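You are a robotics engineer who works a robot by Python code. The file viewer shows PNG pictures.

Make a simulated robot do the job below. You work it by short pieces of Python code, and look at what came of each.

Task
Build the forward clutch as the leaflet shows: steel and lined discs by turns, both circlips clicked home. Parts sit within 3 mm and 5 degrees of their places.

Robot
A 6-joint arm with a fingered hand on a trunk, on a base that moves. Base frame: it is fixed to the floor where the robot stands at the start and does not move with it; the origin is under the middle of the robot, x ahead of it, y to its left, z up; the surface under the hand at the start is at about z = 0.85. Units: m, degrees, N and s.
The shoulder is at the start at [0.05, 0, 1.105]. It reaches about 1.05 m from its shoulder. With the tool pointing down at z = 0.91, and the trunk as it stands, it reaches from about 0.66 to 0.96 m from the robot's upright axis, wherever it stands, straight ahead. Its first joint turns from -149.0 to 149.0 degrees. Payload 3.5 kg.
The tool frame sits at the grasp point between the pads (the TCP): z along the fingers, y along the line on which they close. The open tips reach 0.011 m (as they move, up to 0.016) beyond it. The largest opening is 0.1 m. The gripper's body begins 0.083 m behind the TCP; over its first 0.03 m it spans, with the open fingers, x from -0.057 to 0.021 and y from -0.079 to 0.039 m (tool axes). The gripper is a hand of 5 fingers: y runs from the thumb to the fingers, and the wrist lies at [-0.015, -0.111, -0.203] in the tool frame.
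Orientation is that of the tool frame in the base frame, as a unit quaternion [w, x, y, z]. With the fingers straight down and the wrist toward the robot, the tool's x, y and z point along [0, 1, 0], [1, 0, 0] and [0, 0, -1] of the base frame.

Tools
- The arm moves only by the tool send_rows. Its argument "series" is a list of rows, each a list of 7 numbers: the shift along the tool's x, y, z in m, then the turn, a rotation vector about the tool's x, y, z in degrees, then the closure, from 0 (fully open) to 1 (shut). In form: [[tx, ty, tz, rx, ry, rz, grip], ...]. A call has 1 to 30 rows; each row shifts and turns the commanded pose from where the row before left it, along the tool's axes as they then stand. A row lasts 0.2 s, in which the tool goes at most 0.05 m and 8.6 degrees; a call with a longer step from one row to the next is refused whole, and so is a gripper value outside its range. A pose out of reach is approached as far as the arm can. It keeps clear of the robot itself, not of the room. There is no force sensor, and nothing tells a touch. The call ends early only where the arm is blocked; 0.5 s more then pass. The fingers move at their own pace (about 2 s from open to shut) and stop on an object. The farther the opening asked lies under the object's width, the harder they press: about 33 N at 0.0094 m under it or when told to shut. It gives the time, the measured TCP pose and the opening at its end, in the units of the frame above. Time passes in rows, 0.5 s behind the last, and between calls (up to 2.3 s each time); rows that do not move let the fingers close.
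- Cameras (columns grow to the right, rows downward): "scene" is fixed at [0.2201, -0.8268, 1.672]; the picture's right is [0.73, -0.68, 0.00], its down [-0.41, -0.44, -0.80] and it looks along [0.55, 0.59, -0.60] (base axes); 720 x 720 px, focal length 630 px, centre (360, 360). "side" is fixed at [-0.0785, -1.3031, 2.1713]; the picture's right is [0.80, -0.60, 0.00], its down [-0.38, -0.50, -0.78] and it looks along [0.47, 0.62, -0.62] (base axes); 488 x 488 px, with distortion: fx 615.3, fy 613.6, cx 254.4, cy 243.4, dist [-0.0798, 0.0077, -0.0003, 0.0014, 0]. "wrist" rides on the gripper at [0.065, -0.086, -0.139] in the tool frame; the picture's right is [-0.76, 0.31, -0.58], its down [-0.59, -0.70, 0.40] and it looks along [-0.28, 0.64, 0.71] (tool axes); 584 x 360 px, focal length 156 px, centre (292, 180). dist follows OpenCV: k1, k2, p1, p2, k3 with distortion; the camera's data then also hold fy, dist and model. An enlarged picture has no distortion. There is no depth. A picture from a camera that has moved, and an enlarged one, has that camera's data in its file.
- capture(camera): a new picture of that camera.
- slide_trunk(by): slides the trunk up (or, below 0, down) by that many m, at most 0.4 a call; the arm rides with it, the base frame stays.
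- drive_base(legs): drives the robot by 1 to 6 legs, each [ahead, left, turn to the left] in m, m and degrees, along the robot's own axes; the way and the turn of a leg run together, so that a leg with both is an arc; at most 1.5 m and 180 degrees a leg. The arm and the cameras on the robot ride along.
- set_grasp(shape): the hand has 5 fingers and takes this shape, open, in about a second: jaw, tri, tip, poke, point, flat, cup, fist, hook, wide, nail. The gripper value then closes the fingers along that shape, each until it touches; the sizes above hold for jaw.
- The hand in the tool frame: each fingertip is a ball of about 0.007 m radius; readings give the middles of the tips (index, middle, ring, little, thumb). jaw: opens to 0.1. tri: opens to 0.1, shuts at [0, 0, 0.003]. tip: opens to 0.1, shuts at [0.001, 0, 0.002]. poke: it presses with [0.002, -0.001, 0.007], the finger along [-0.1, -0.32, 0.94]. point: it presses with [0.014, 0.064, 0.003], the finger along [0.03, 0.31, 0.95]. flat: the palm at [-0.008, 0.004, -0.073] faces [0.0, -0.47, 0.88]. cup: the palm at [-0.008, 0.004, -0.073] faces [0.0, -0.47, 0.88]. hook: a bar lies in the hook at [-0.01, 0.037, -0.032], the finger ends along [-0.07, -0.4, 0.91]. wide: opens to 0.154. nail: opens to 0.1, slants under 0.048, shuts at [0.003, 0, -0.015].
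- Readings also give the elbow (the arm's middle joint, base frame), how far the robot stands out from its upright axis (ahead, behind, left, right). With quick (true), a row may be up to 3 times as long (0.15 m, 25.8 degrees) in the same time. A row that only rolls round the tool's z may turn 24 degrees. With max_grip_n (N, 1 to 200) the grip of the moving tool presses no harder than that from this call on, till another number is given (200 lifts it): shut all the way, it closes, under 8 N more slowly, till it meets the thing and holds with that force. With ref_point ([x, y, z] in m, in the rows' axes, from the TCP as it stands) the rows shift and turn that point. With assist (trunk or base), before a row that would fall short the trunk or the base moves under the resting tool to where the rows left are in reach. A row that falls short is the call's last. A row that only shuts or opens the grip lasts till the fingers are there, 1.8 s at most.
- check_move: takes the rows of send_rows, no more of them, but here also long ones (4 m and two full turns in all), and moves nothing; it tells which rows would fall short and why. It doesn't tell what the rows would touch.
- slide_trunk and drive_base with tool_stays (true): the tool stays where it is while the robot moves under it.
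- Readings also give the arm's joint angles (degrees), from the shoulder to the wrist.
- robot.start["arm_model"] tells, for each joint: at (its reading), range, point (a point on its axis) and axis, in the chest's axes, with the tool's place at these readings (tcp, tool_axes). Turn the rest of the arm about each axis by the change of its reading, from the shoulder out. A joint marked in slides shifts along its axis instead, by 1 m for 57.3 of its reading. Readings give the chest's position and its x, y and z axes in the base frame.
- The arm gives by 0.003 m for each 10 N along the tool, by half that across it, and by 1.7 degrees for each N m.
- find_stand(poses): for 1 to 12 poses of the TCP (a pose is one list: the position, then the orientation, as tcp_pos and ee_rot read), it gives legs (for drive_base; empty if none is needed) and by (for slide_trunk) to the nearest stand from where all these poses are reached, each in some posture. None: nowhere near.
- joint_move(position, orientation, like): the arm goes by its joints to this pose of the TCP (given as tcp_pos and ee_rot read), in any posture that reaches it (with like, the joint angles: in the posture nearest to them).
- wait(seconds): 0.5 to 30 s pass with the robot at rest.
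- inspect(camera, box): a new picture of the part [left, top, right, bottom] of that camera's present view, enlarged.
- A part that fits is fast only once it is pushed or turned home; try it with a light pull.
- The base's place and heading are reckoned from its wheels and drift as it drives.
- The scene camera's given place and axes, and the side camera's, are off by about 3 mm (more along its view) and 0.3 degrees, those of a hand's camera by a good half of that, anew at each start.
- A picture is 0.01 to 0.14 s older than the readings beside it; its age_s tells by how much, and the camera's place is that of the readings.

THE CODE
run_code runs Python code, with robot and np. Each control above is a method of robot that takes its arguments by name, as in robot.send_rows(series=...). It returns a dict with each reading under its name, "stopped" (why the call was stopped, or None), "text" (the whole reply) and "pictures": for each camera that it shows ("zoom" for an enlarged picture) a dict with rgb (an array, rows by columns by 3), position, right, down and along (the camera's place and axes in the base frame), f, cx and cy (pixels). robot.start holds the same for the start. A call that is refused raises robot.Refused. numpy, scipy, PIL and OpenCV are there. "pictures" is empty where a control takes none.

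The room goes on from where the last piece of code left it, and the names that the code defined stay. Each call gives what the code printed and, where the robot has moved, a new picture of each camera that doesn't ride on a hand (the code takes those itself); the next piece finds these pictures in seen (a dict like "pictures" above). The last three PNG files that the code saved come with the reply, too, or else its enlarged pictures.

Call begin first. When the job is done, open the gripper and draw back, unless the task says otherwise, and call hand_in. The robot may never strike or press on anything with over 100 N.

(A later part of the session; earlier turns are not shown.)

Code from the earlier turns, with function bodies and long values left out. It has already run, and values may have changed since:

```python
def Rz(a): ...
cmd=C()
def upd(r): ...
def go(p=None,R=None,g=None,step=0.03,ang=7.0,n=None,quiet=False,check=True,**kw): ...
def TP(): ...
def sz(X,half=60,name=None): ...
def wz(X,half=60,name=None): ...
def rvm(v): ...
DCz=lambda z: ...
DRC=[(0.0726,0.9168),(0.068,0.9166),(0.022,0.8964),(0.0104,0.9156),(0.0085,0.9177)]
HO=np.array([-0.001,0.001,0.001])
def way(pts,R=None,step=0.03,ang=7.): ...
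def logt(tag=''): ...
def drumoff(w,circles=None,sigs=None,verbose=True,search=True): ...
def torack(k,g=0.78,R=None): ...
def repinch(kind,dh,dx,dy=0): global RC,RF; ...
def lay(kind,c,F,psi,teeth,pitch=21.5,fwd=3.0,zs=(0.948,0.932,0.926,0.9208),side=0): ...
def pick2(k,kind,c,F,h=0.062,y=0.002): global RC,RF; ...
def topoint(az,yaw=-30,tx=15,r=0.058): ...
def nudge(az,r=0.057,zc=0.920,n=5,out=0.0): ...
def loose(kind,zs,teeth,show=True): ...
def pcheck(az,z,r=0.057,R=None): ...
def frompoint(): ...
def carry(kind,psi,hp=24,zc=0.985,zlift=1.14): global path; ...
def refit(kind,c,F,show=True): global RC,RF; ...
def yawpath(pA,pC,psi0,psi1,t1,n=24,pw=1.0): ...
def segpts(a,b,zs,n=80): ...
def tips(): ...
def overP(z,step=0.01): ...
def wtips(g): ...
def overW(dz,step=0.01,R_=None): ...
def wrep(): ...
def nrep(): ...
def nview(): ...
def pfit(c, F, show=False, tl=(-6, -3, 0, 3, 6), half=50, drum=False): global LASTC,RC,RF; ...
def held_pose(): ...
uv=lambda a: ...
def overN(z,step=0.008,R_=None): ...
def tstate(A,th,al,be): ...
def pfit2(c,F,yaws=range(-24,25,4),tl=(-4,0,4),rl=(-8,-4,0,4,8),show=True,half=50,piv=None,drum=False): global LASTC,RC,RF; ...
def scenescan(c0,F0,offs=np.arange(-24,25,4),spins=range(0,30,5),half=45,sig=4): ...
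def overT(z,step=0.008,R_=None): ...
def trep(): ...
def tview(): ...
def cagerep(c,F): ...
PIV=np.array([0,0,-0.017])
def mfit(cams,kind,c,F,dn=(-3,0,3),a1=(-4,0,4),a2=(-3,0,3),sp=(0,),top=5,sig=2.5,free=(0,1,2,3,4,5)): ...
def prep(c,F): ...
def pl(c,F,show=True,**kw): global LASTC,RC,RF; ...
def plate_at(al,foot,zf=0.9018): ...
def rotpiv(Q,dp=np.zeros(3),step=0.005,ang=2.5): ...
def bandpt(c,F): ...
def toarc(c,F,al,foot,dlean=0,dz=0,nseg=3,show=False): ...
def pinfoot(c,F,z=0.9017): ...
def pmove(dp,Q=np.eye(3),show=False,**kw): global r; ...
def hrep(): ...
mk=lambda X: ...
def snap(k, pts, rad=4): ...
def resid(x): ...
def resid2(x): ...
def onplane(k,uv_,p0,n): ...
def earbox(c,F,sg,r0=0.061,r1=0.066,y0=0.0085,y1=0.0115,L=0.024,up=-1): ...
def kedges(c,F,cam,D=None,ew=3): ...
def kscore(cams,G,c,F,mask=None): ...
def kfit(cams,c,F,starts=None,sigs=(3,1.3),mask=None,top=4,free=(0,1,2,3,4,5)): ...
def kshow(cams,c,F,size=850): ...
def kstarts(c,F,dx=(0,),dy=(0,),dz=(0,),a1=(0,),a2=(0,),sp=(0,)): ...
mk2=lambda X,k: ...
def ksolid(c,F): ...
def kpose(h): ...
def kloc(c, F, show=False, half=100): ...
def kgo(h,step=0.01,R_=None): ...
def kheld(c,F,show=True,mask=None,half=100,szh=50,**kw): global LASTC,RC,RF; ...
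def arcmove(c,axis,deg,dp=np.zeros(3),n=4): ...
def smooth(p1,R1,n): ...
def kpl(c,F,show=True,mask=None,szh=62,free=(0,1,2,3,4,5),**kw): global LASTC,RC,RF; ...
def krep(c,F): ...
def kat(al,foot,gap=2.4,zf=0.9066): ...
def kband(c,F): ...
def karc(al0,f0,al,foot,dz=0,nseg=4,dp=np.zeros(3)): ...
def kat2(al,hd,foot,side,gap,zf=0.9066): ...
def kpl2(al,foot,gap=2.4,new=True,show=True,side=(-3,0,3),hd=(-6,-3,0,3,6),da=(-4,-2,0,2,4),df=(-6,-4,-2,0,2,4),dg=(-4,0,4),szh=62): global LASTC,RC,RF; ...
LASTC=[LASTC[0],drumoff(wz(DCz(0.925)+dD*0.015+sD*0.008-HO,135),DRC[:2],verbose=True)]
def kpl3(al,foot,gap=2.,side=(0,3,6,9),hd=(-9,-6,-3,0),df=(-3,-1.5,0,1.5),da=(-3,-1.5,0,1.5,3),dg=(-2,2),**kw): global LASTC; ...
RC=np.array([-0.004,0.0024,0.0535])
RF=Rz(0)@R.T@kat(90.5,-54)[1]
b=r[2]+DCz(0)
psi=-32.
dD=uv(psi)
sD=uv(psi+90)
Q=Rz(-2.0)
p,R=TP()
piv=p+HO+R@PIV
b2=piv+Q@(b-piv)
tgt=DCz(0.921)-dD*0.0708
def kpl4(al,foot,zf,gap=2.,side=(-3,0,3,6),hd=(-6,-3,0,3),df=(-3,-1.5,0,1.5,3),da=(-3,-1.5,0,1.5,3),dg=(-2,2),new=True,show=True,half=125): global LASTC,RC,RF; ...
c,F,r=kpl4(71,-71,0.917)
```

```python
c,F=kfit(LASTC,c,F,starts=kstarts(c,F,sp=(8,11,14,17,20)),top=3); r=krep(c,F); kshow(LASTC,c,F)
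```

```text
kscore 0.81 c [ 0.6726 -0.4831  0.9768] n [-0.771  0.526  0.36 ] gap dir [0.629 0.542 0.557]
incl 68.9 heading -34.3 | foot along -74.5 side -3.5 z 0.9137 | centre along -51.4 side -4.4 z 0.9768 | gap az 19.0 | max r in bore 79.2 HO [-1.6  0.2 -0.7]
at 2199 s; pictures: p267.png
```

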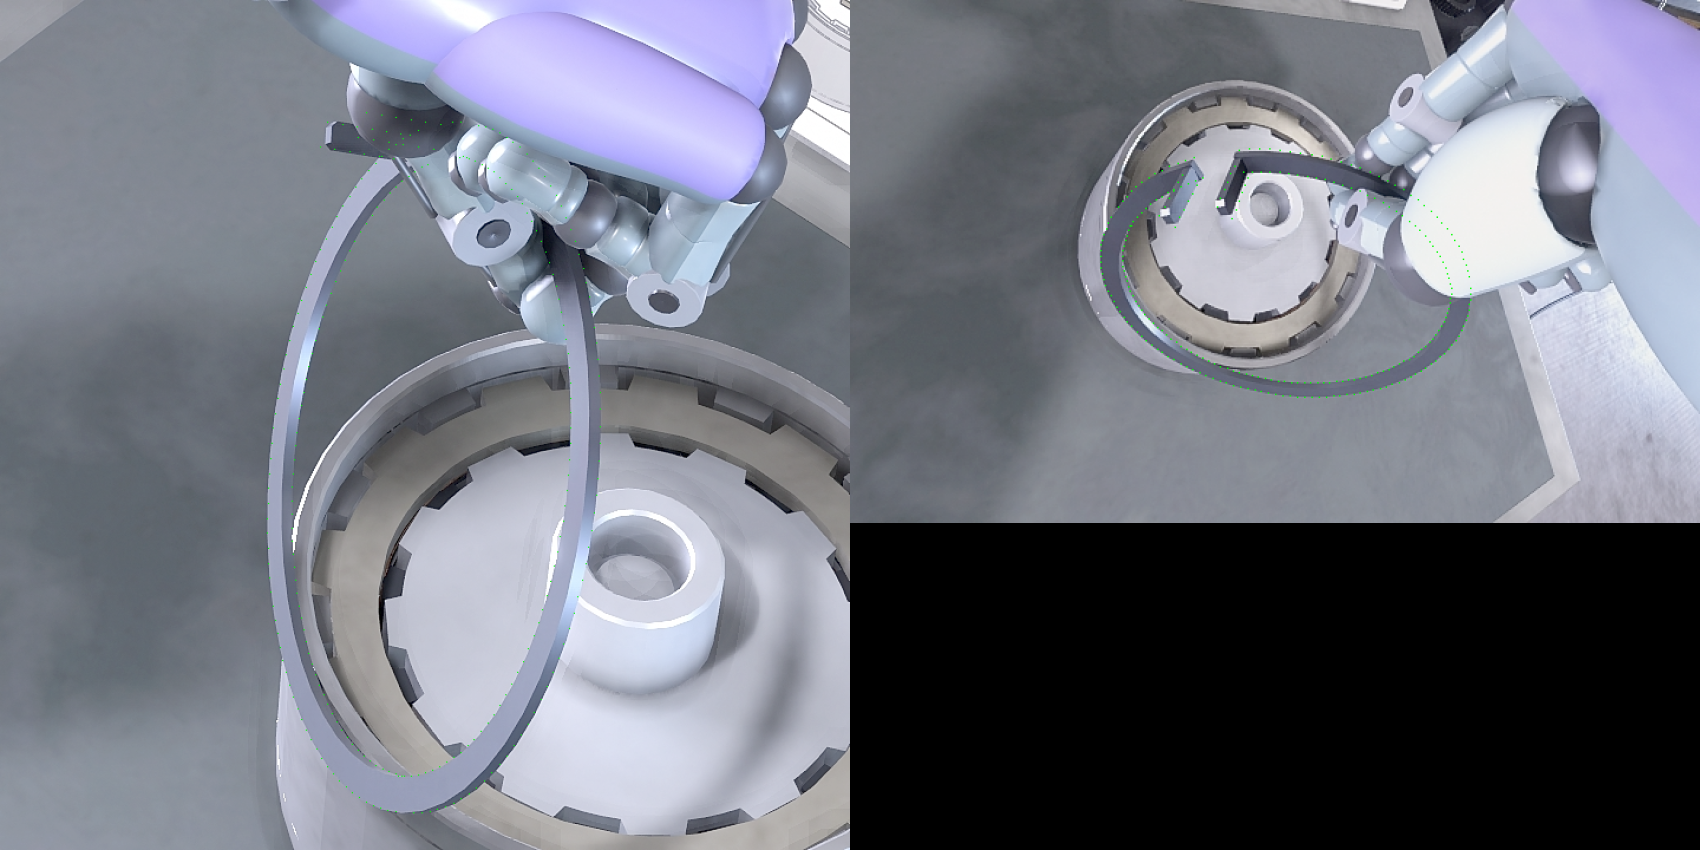

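```python
karc(68.9,-74.5,90.5,-77.5,dz=0.001,nseg=4); upd(robot.wait(seconds=1.0))
c1,F1=kat2(90.5,0,-77.5,-2,19,0.9147)
c,F,r=kpl(c1,F1,dx=(-2,0,2),dy=(-3,0,3),dz=(-3,0,3),sp=(-4,0,4),a1=(-4,0,4),a2=(-2,0,2)); print(RC*1000,RF[:,2]); hrep()
```

```text
2202.8 [[8.1, 5.0, 2.5], [-8.6, 0.8, 2.9], [0.6, -3.3, 2.5]] 0.0001 [-1.1 -3.4 -0.2]
kscore 0.68 c [ 0.6515 -0.4631  0.9758] n [-0.811  0.585  0.034] gap dir [0.439 0.568 0.696]
incl 88.0 heading -35.8 | foot along -80.9 side 1.4 z 0.9086 | centre along -79.9 side 1.4 z 0.9758 | gap az 10.1 | max r in bore 89.8 HO [-1.2 -0.3 -0.2]
[ 0.5986  0.2007 60.5069] [-0.021  -0.9993 -0.0324]
TCP along -80.0 side 0.7 z 1.0363 | tips along [-74.3 -80.  -83.2] z [1.0318 1.0314 1.0318] zerr -0.2 lean -0.1
at 2204 s; pictures: scene, side, p268.png
```

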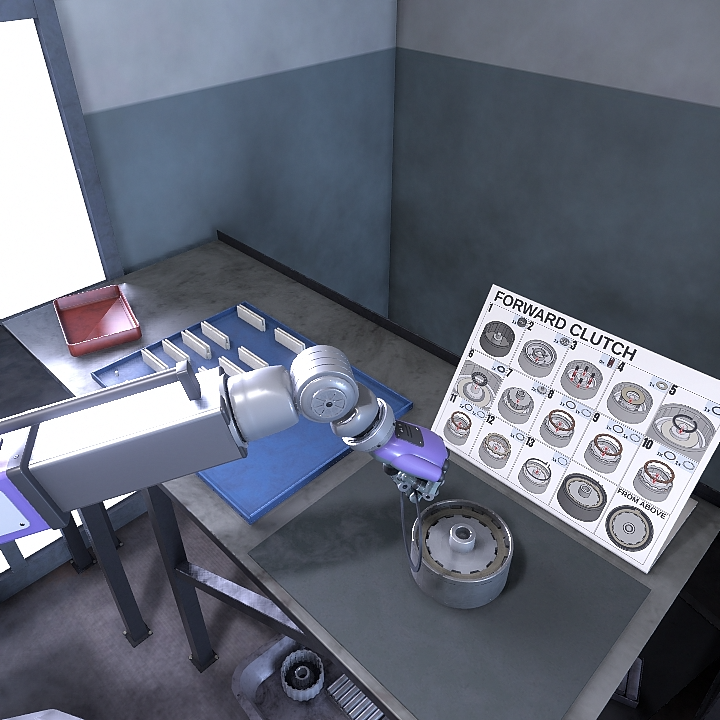

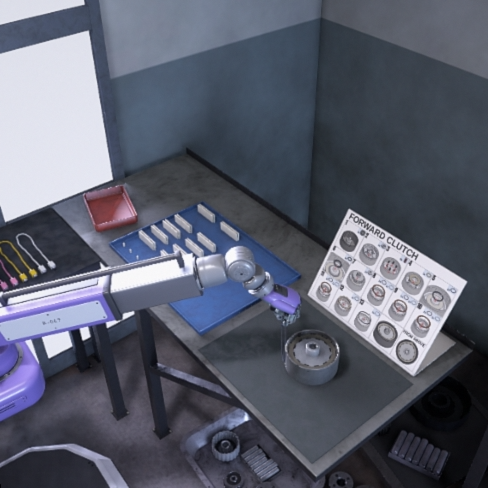

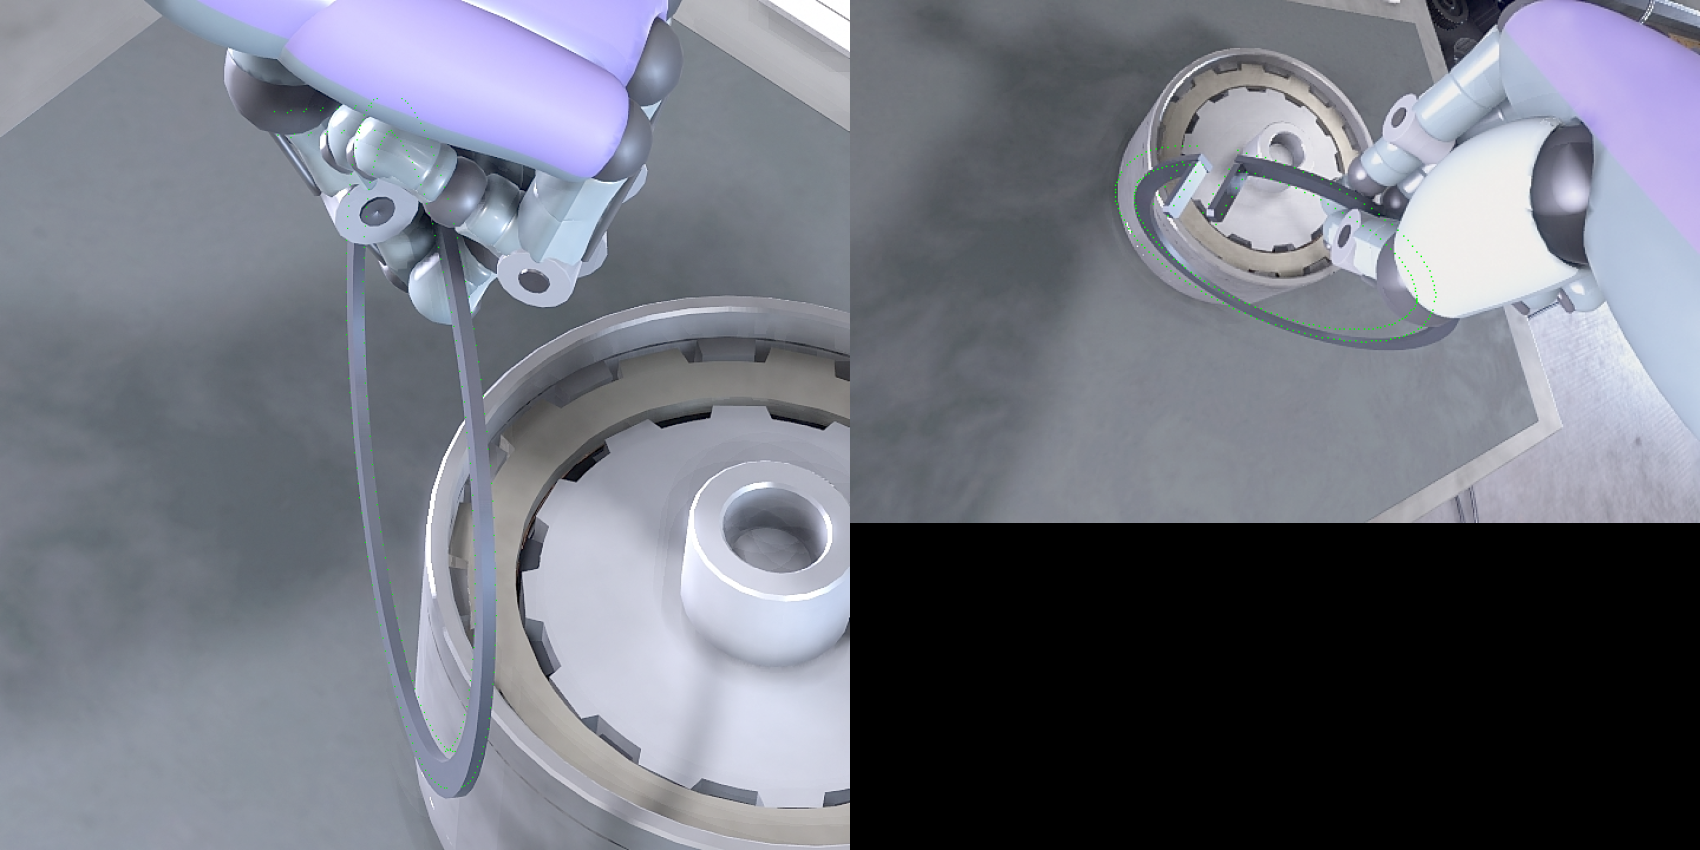

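```python
arcmove(DCz(1.0),np.array([0,0,1.]),-17,n=6); psi=-49.; dD=uv(psi); sD=uv(psi+90); upd(robot.wait(seconds=4.0)); logt()
c1,F1=kat2(88,0,-81,-2,2,0.9147)
c,F,r=kpl(c1,F1,dx=(-3,0,3),dy=(-3,0,3),dz=(-4,-2,0,2,4),sp=(-4,0,4),a1=(-4,0,4),a2=(-3,0,3)); print(RC*1000,RF[:,2]); hrep()
```

```text
2210.4 [[8.1, 5.0, 2.5], [-8.6, 0.8, 2.9], [0.6, -3.3, 2.5]] 0.0001 [ 0.7 -2.3 -1. ]
kscore 0.76 c [ 0.661 -0.447  0.983] n [-0.616  0.787  0.039] gap dir [0.664 0.491 0.564]
incl 87.8 heading -52.0 | foot along -84.1 side -4.2 z 0.9158 | centre along -82.7 side -4.3 z 0.9830 | gap az 3.7 | max r in bore 88.1 HO [-0.2  0.9 -0.7]
[-7.5657 -1.3878 52.382 ] [-0.0377 -0.9986 -0.0377]
TCP along -80.5 side 3.0 z 1.0354 | tips along [-74.8 -80.5 -83.8] z [1.0309 1.0305 1.0309] zerr -1.0 lean -0.1
at 2210 s; pictures: scene, side, p269.png
```

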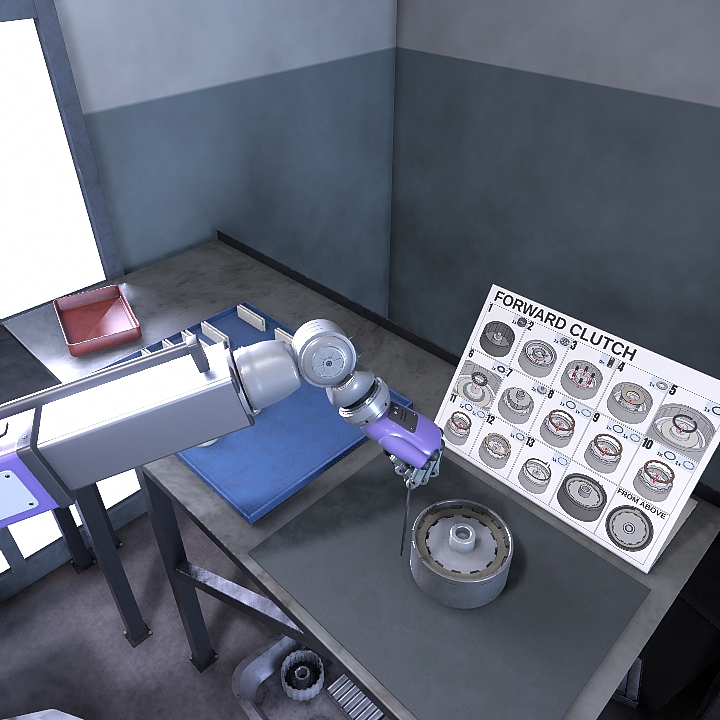

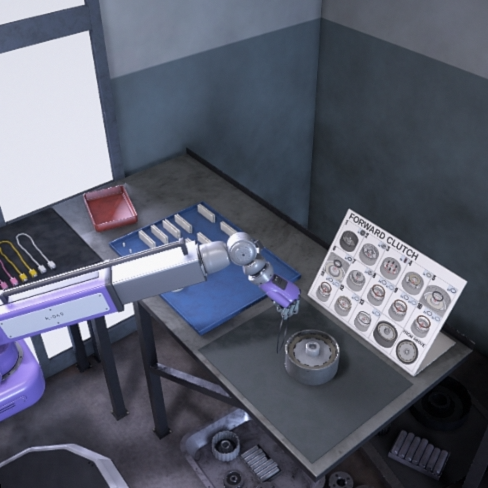

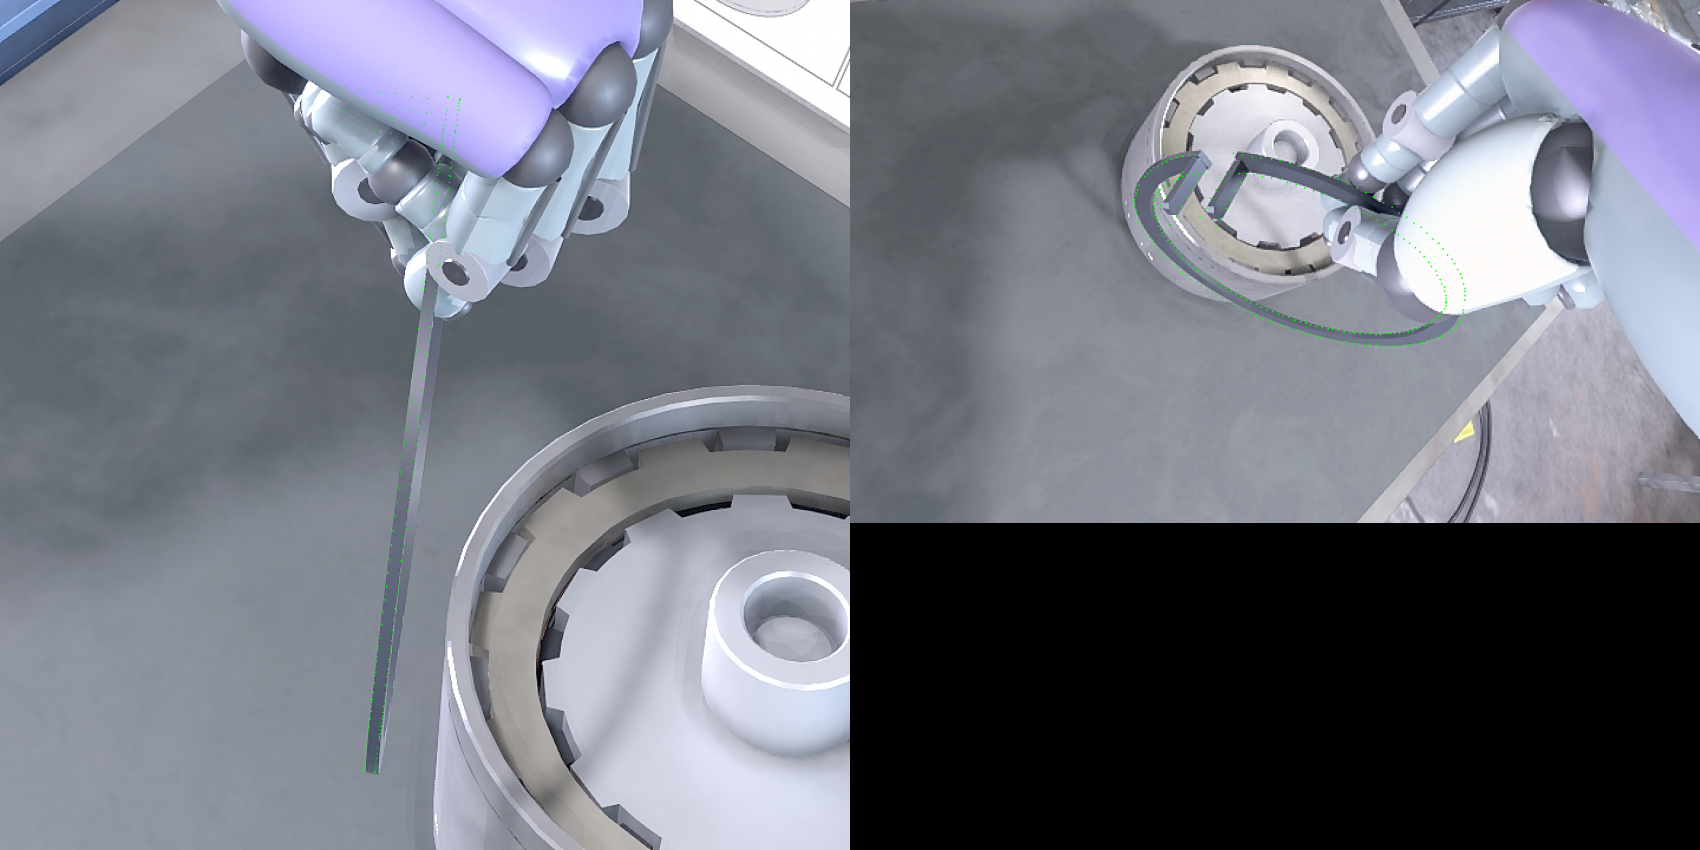

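```python
b=r[2]+DCz(0); psi=-53.; dD=uv(psi); sD=uv(psi+90)
Q=Rz(-1.0); p,R=TP(); piv=p+HO+R@PIV; b2=piv+Q@(b-piv); tgt=DCz(0.9118)-dD*0.079
rotpiv(Q,(tgt-b2),step=0.002,ang=1.0); logt(); upd(robot.wait(seconds=1.0))
def kate(al,s,gap=2.2):
    # lower face on the rim's outer edge, foot s mm beyond it
    a=np.radians(al); return kat(al,-72.6-s*np.cos(a),gap,0.917-s*1e-3*np.sin(a))
def kpath(b0,states,dp=np.zeros(3)):
    p0=cmd.p.copy(); n=len(states); way([p0+kband(*q)-b0+dp*(i+1)/n for i,q in enumerate(states)],step=0.004); logt()
b0=kband(*kat(87.8,-79,2.2,0.9118))
kpath(b0,[kate(al,5.2) for al in (84,78,72,66,60,55)],dp=np.array([0,0,-0.001]))
c,F,r=kpl4(55,-75.5,0.913,side=(-6,-3,0,3,6),dg=(-4,0,4))
```

```text
2211.9 [[8.1, 5.0, 2.5], [-8.6, 0.8, 2.9], [0.6, -3.3, 2.5]] 0.0001 [ 0.3 -2.7 -2.1]
 2218.2 [[8.1, 5.0, 2.5], [-8.6, 0.8, 2.9], [0.6, -3.3, 2.5]] 0.0001 [-0.1 -3.  -0.5]
kscore 0.81 c [ 0.6958 -0.4759  0.9656] n [-0.486  0.645  0.59 ] gap dir [0.85  0.194 0.489]
incl 53.9 heading -53.0 | foot along -76.8 side 0.4 z 0.9106 | centre along -38.1 side 0.4 z 0.9656 | gap az -0.2 | max r in bore 80.3 HO [-0.4  0.7 -1.5]
band in tool [-6.2  1.7 -9.3]
TCP along -2.0 side 6.6 z 1.0079 | tips along [ 3.3 -1.6 -5.3] z [1.0034 1.003  1.0034] zerr -0.5 lean -0.2
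at 2218 s; pictures: scene, side, p270.png
```

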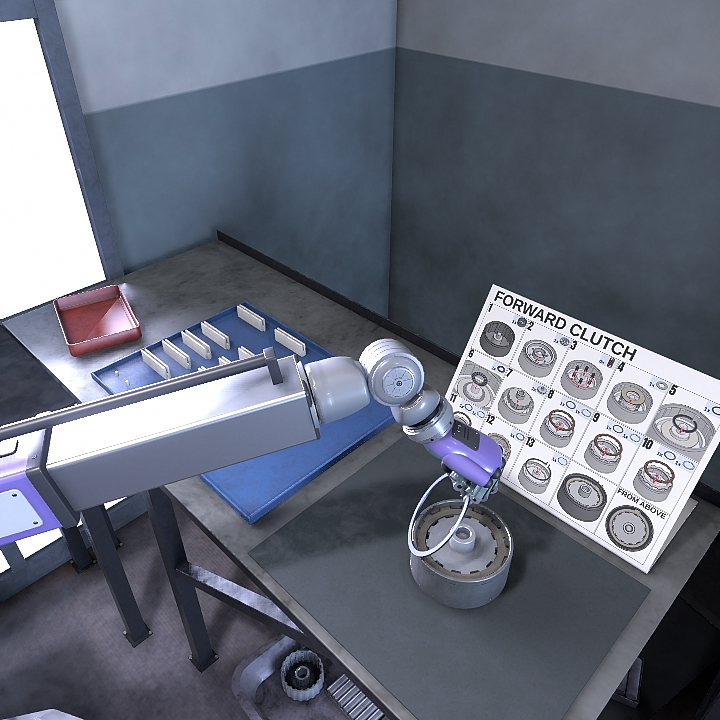

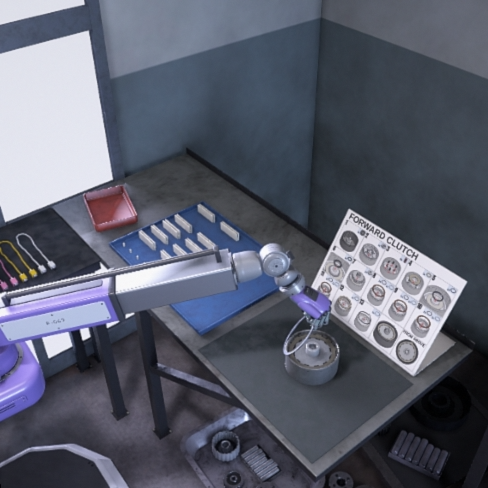

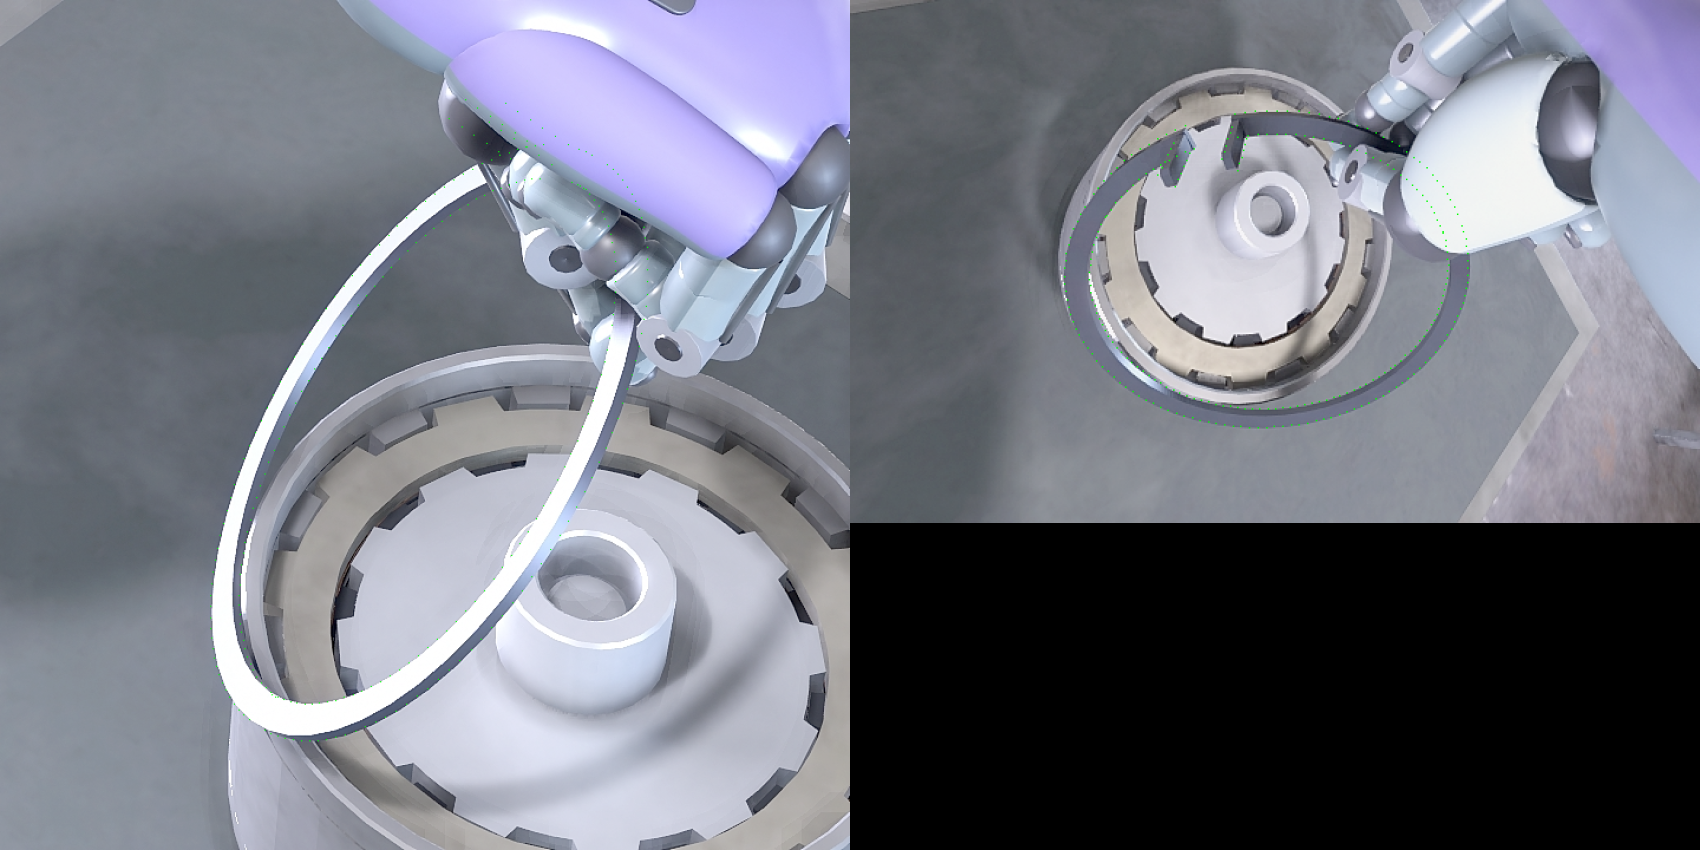

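```python
b0=kband(*kate(53.9,7.7))
kpath(b0,[kate(al,s) for al,s in ((50,6.5),(45,5.5),(40,5),(35,4.5),(30,4),(25,4))],dp=np.array([0,0,-0.002]))
c,F,r=kpl4(25,-76,0.9153,gap=0,side=(-6,-3,0,3,6),dg=(-3,0,3),half=135)
```

```text
2222.1 [[8.1, 5.0, 2.5], [-8.6, 0.8, 2.9], [0.6, -3.3, 2.5]] 0.0001 [-0.7 -3.2 -0.8]
kscore 0.70 c [ 0.7097 -0.4933  0.9441] n [-0.205  0.339  0.918] gap dir [ 0.973 -0.028  0.227]
incl 23.3 heading -58.9 | foot along -76.8 side 7.3 z 0.9164 | centre along -15.9 side 1.0 z 0.9441 | gap az -3.9 | max r in bore 77.2 HO [ 0.1  0.4 -1.8]
band in tool [-5.4  1.6 -9.5]
TCP along 41.4 side 6.5 z 0.9598 | tips along [46.7 41.8 38.1] z [0.9553 0.9549 0.9553] zerr -0.8 lean -0.2
at 2222 s; pictures: scene, side, p271.png
```

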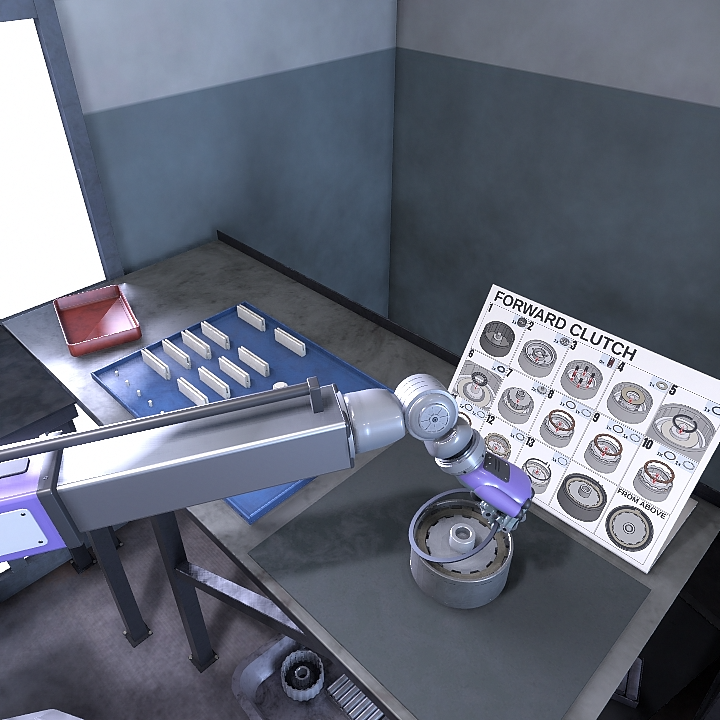

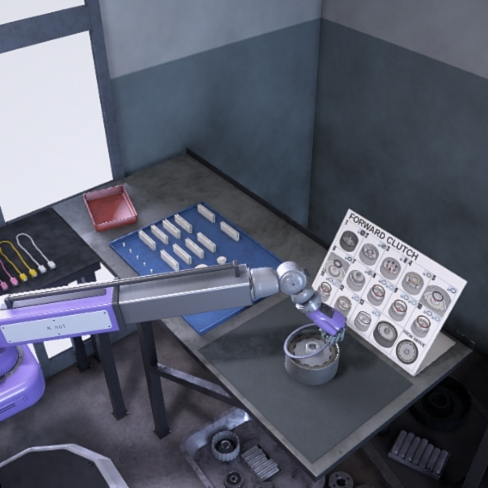

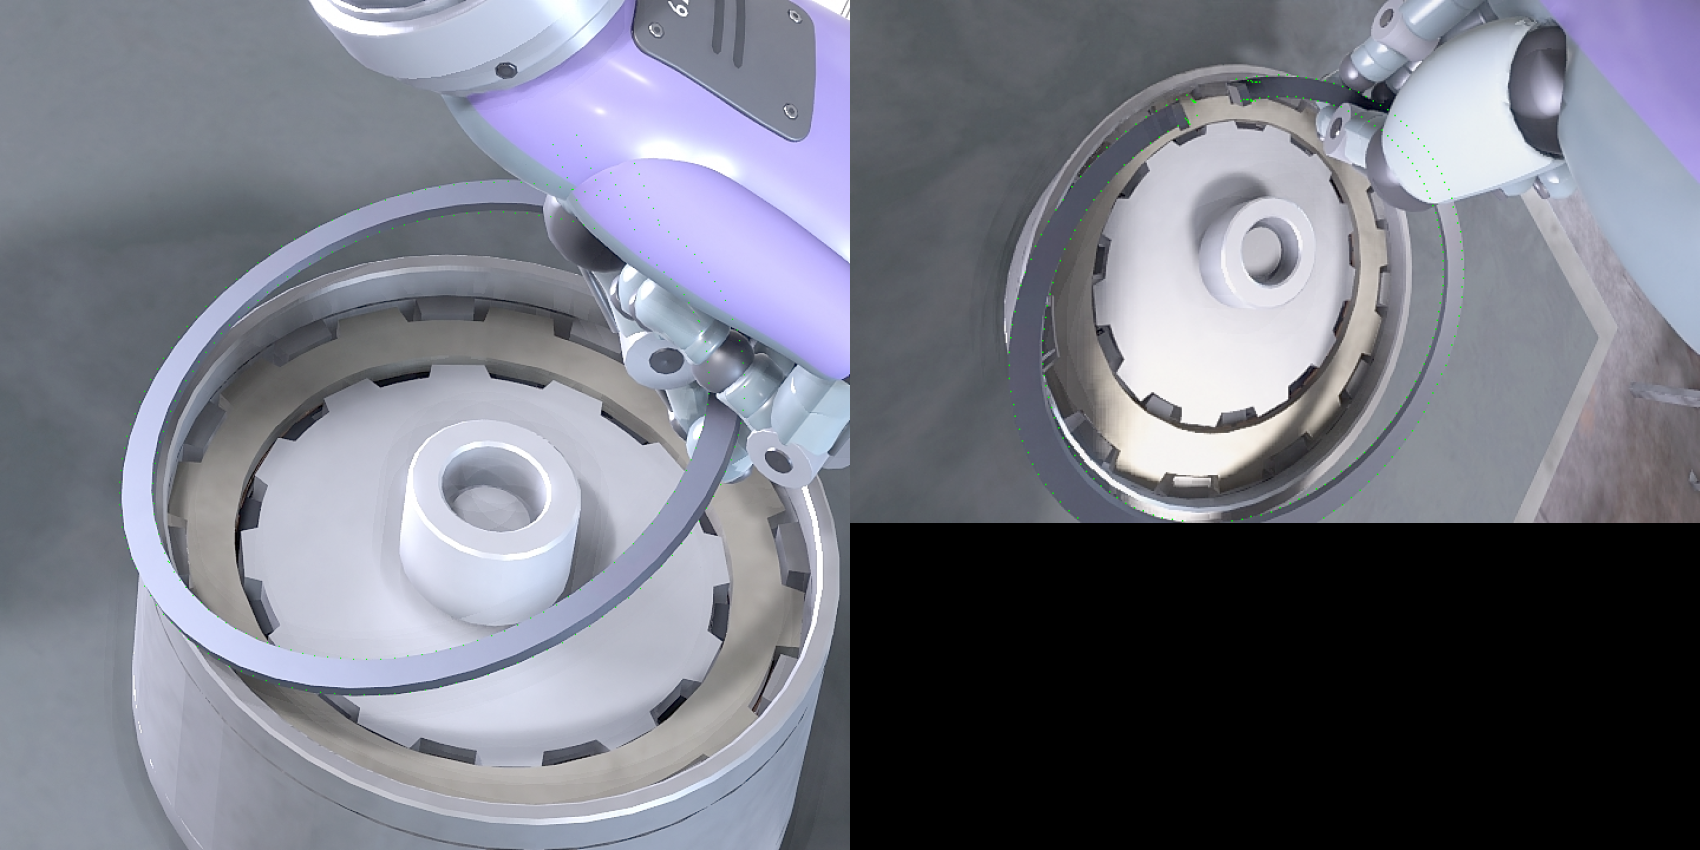

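```python
b0=kband(c,F)-sD*(kband(c,F)-DCz(0))@sD*0 if False else kband(*kate(23.3,4.2))
kpath(b0,[kate(al,s) for al,s in ((20,3),(17,2),(14,1),(11,0))],dp=-sD*0.0005)
c,F,r=kpl4(11,-72.6,0.917,gap=0,side=(-6,-3,0,3,6),hd=(-6,-3,0,3),dg=(-3,0,3),da=(-1.5,0,1.5),half=140)
```

```text
2224.1 [[8.1, 5.0, 2.5], [-8.6, 0.8, 2.9], [0.6, -3.3, 2.5]] 0.0001 [ 1.2 -1.9 -2.1]
kscore 0.62 c [ 0.7146 -0.4988  0.932 ] n [-0.084  0.189  0.978] gap dir [0.982 0.18  0.05 ]
incl 11.9 heading -65.9 | foot along -72.4 side 16.2 z 0.9170 | centre along -8.5 side 1.6 z 0.9320 | gap az 10.1 | max r in bore 74.2 HO [-0.7  1.1 -1.6]
band in tool [ -5.3   1.5 -10.6]
TCP along 52.7 side 6.9 z 0.9343 | tips along [58.  53.2 49.4] z [0.9298 0.9294 0.9298] zerr -2.1 lean -0.2
at 2224 s; pictures: scene, side, p272.png
```

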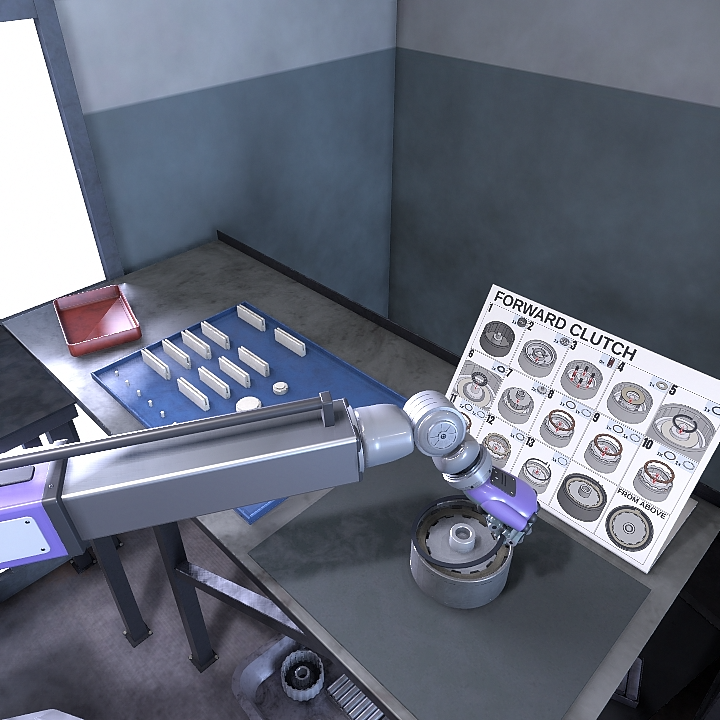

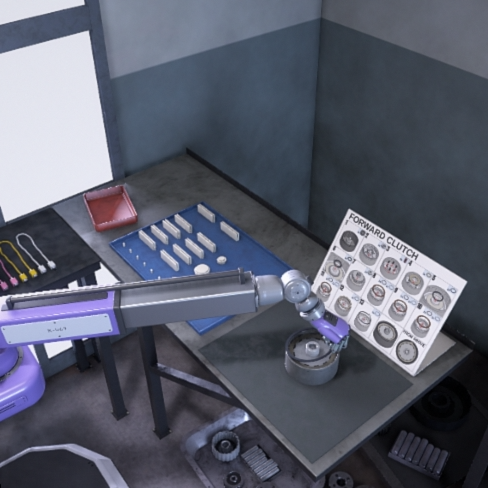

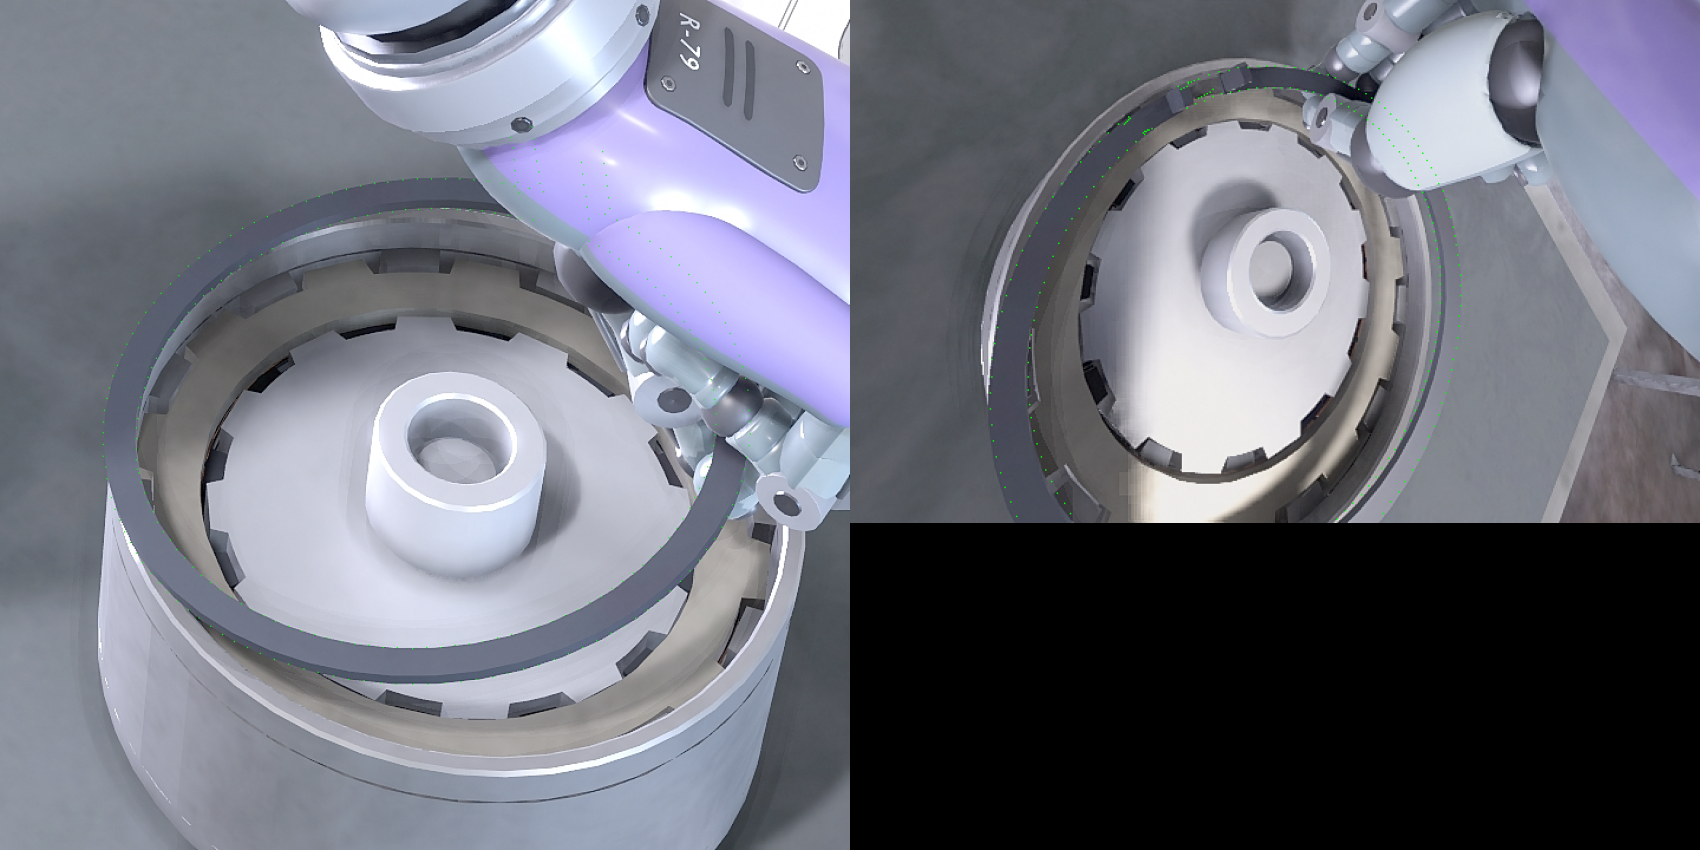

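```python
def kpl5(c,F,show=True,half=140,dg=(-12,-8,-4,0,4)):
    global RC,RF,LASTC
    LASTC=[sz(c,62),drumoff(wz(c-HO+[0,0,-0.003]+dD*0.008+sD*0.004,half),DRC[:2],verbose=False)]
    bp=kband(c,F); S=[]
    for da in (-1.5,0,1.5,3,4.5,6):
        for db in (-2,0,2):
            for d1 in (-1.5,0,1.5):
                for g in dg:
                    Q=rvm(-sD*da)@rvm(dD*db); S.append((bp+Q@(c-bp)+dD*d1*1e-3,Q@F@Rz(g)))
    c,F=kfit(LASTC,c,F,starts=S,top=5); p,R=TP(); RC=R.T@(c-p-HO); RF=R.T@F; r=krep(c,F); print('band in tool',(R.T@(kband(c,F)-p-HO)*1000).round(1)); hrep()
    if show: kshow(LASTC,c,F)
    return c,F,r
d=dD*0.0038-sD*0.001+[0,0,-0.002]; go(cmd.p+d,step=0.001,quiet=True); logt()
c,F,r=kpl5(c+d*[1,1,0.5],F@Rz(-8),dg=(-6,-3,0,3))
```

```text
2225.2 [[8.1, 5.0, 2.5], [-8.6, 0.8, 2.9], [0.6, -3.3, 2.5]] 0.0001 [-0.7 -2.9 -1.6]
kscore 0.61 c [ 0.7161 -0.5026  0.9318] n [-0.096  0.167  0.981] gap dir [ 0.995 -0.015  0.1  ]
incl 11.1 heading -60.2 | foot along -69.8 side 8.7 z 0.9177 | centre along -4.6 side 0.5 z 0.9318 | gap az -1.4 | max r in bore 0.0 HO [-0.2  0.3 -1. ]
band in tool [ -4.2   0.8 -10.9]
TCP along 57.4 side 4.8 z 0.9331 | tips along [62.7 57.9 54.1] z [0.9286 0.9282 0.9286] zerr -1.6 lean -0.2
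at 2225 s; pictures: scene, side, p273.png
```

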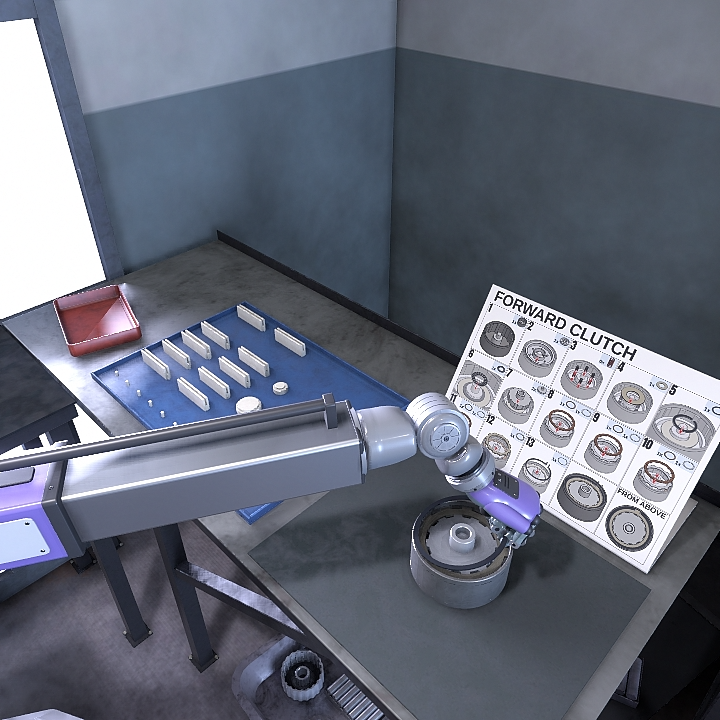

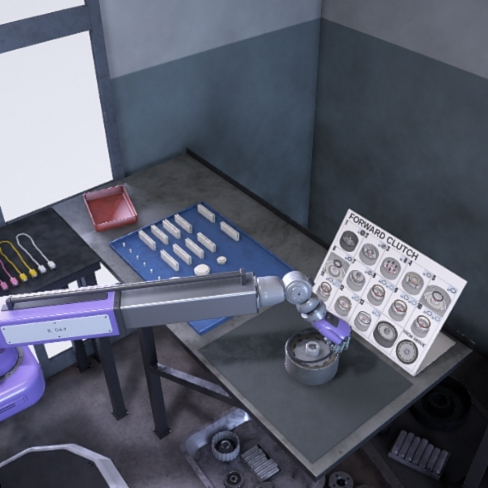

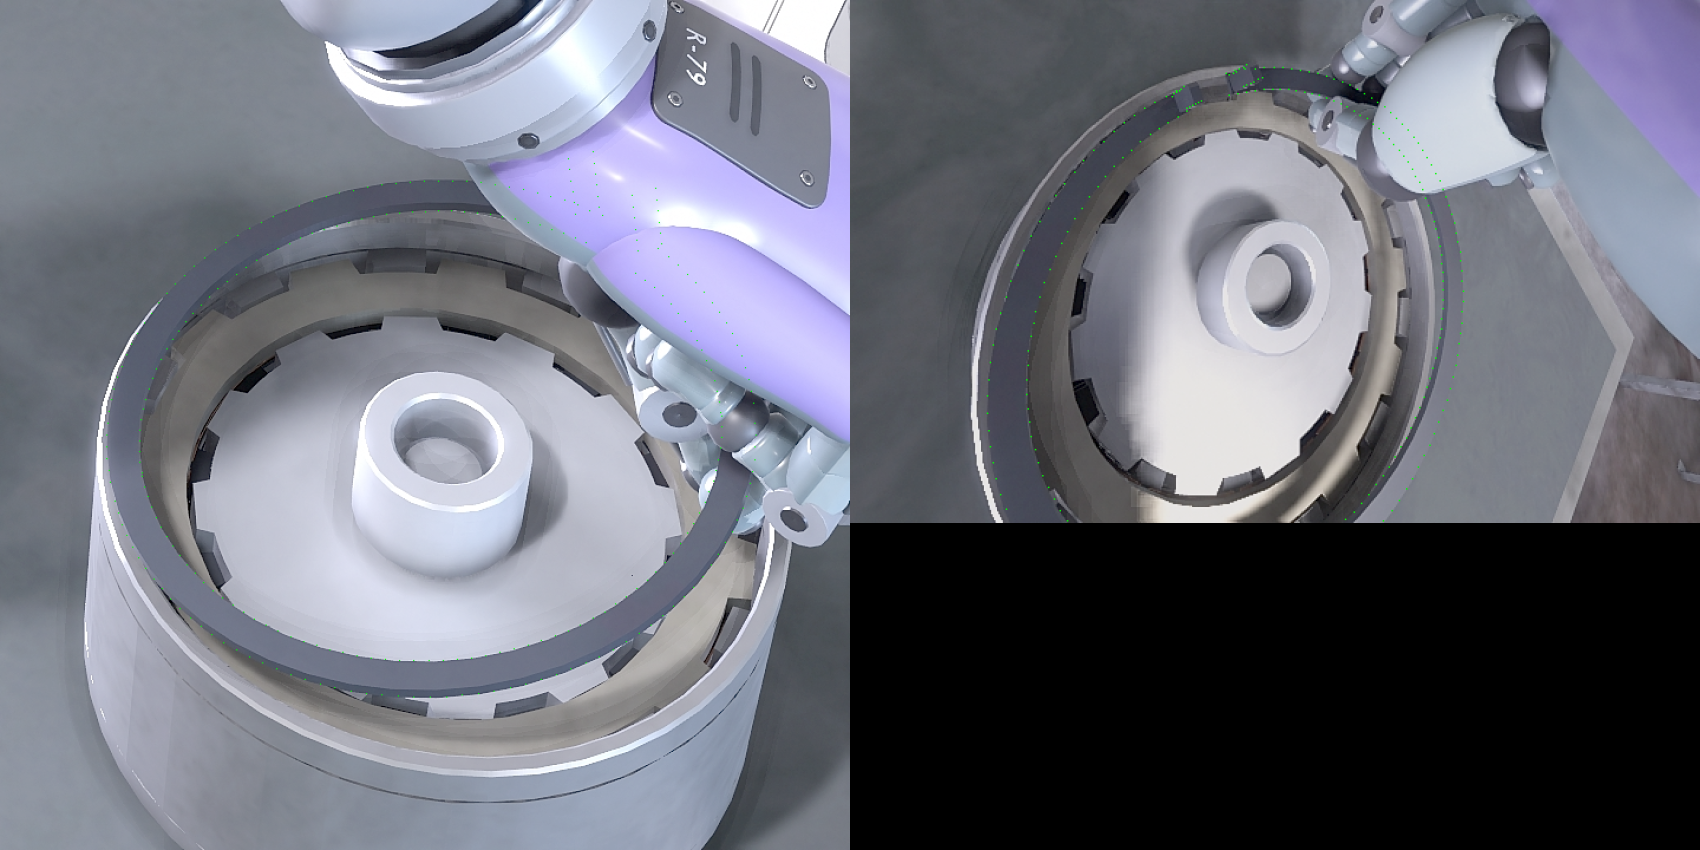

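```python
d=dD*0.0016+[0,0,-0.001]; go(cmd.p+d,step=0.0008,quiet=True); logt()
c,F,r=kpl5(c+d*[1,1,0.5],F,dg=(0,))
```

```text
2226.3 [[8.2, 6.0, 1.8], [-8.4, 1.7, 3.0], [2.2, -2.0, 1.9]] 0.0001 [-0.3 -2.8 -0.7]
kscore 0.59 c [ 0.7178 -0.5051  0.9277] n [-0.151  0.197  0.969] gap dir [ 0.988 -0.006  0.155]
incl 14.3 heading -52.5 | foot along -66.4 side -0.2 z 0.9099 | centre along -1.6 side 0.3 z 0.9277 | gap az -1.2 | max r in bore 67.7 HO [-0.1  0.8 -0.4]
band in tool [ -5.    1.7 -10.4]
TCP along 58.7 side 5.4 z 0.9331 | tips along [65.  60.1 56.7] z [0.9293 0.9281 0.9292] zerr -0.7 lean -0.2
at 2226 s; pictures: scene, side, p274.png
```

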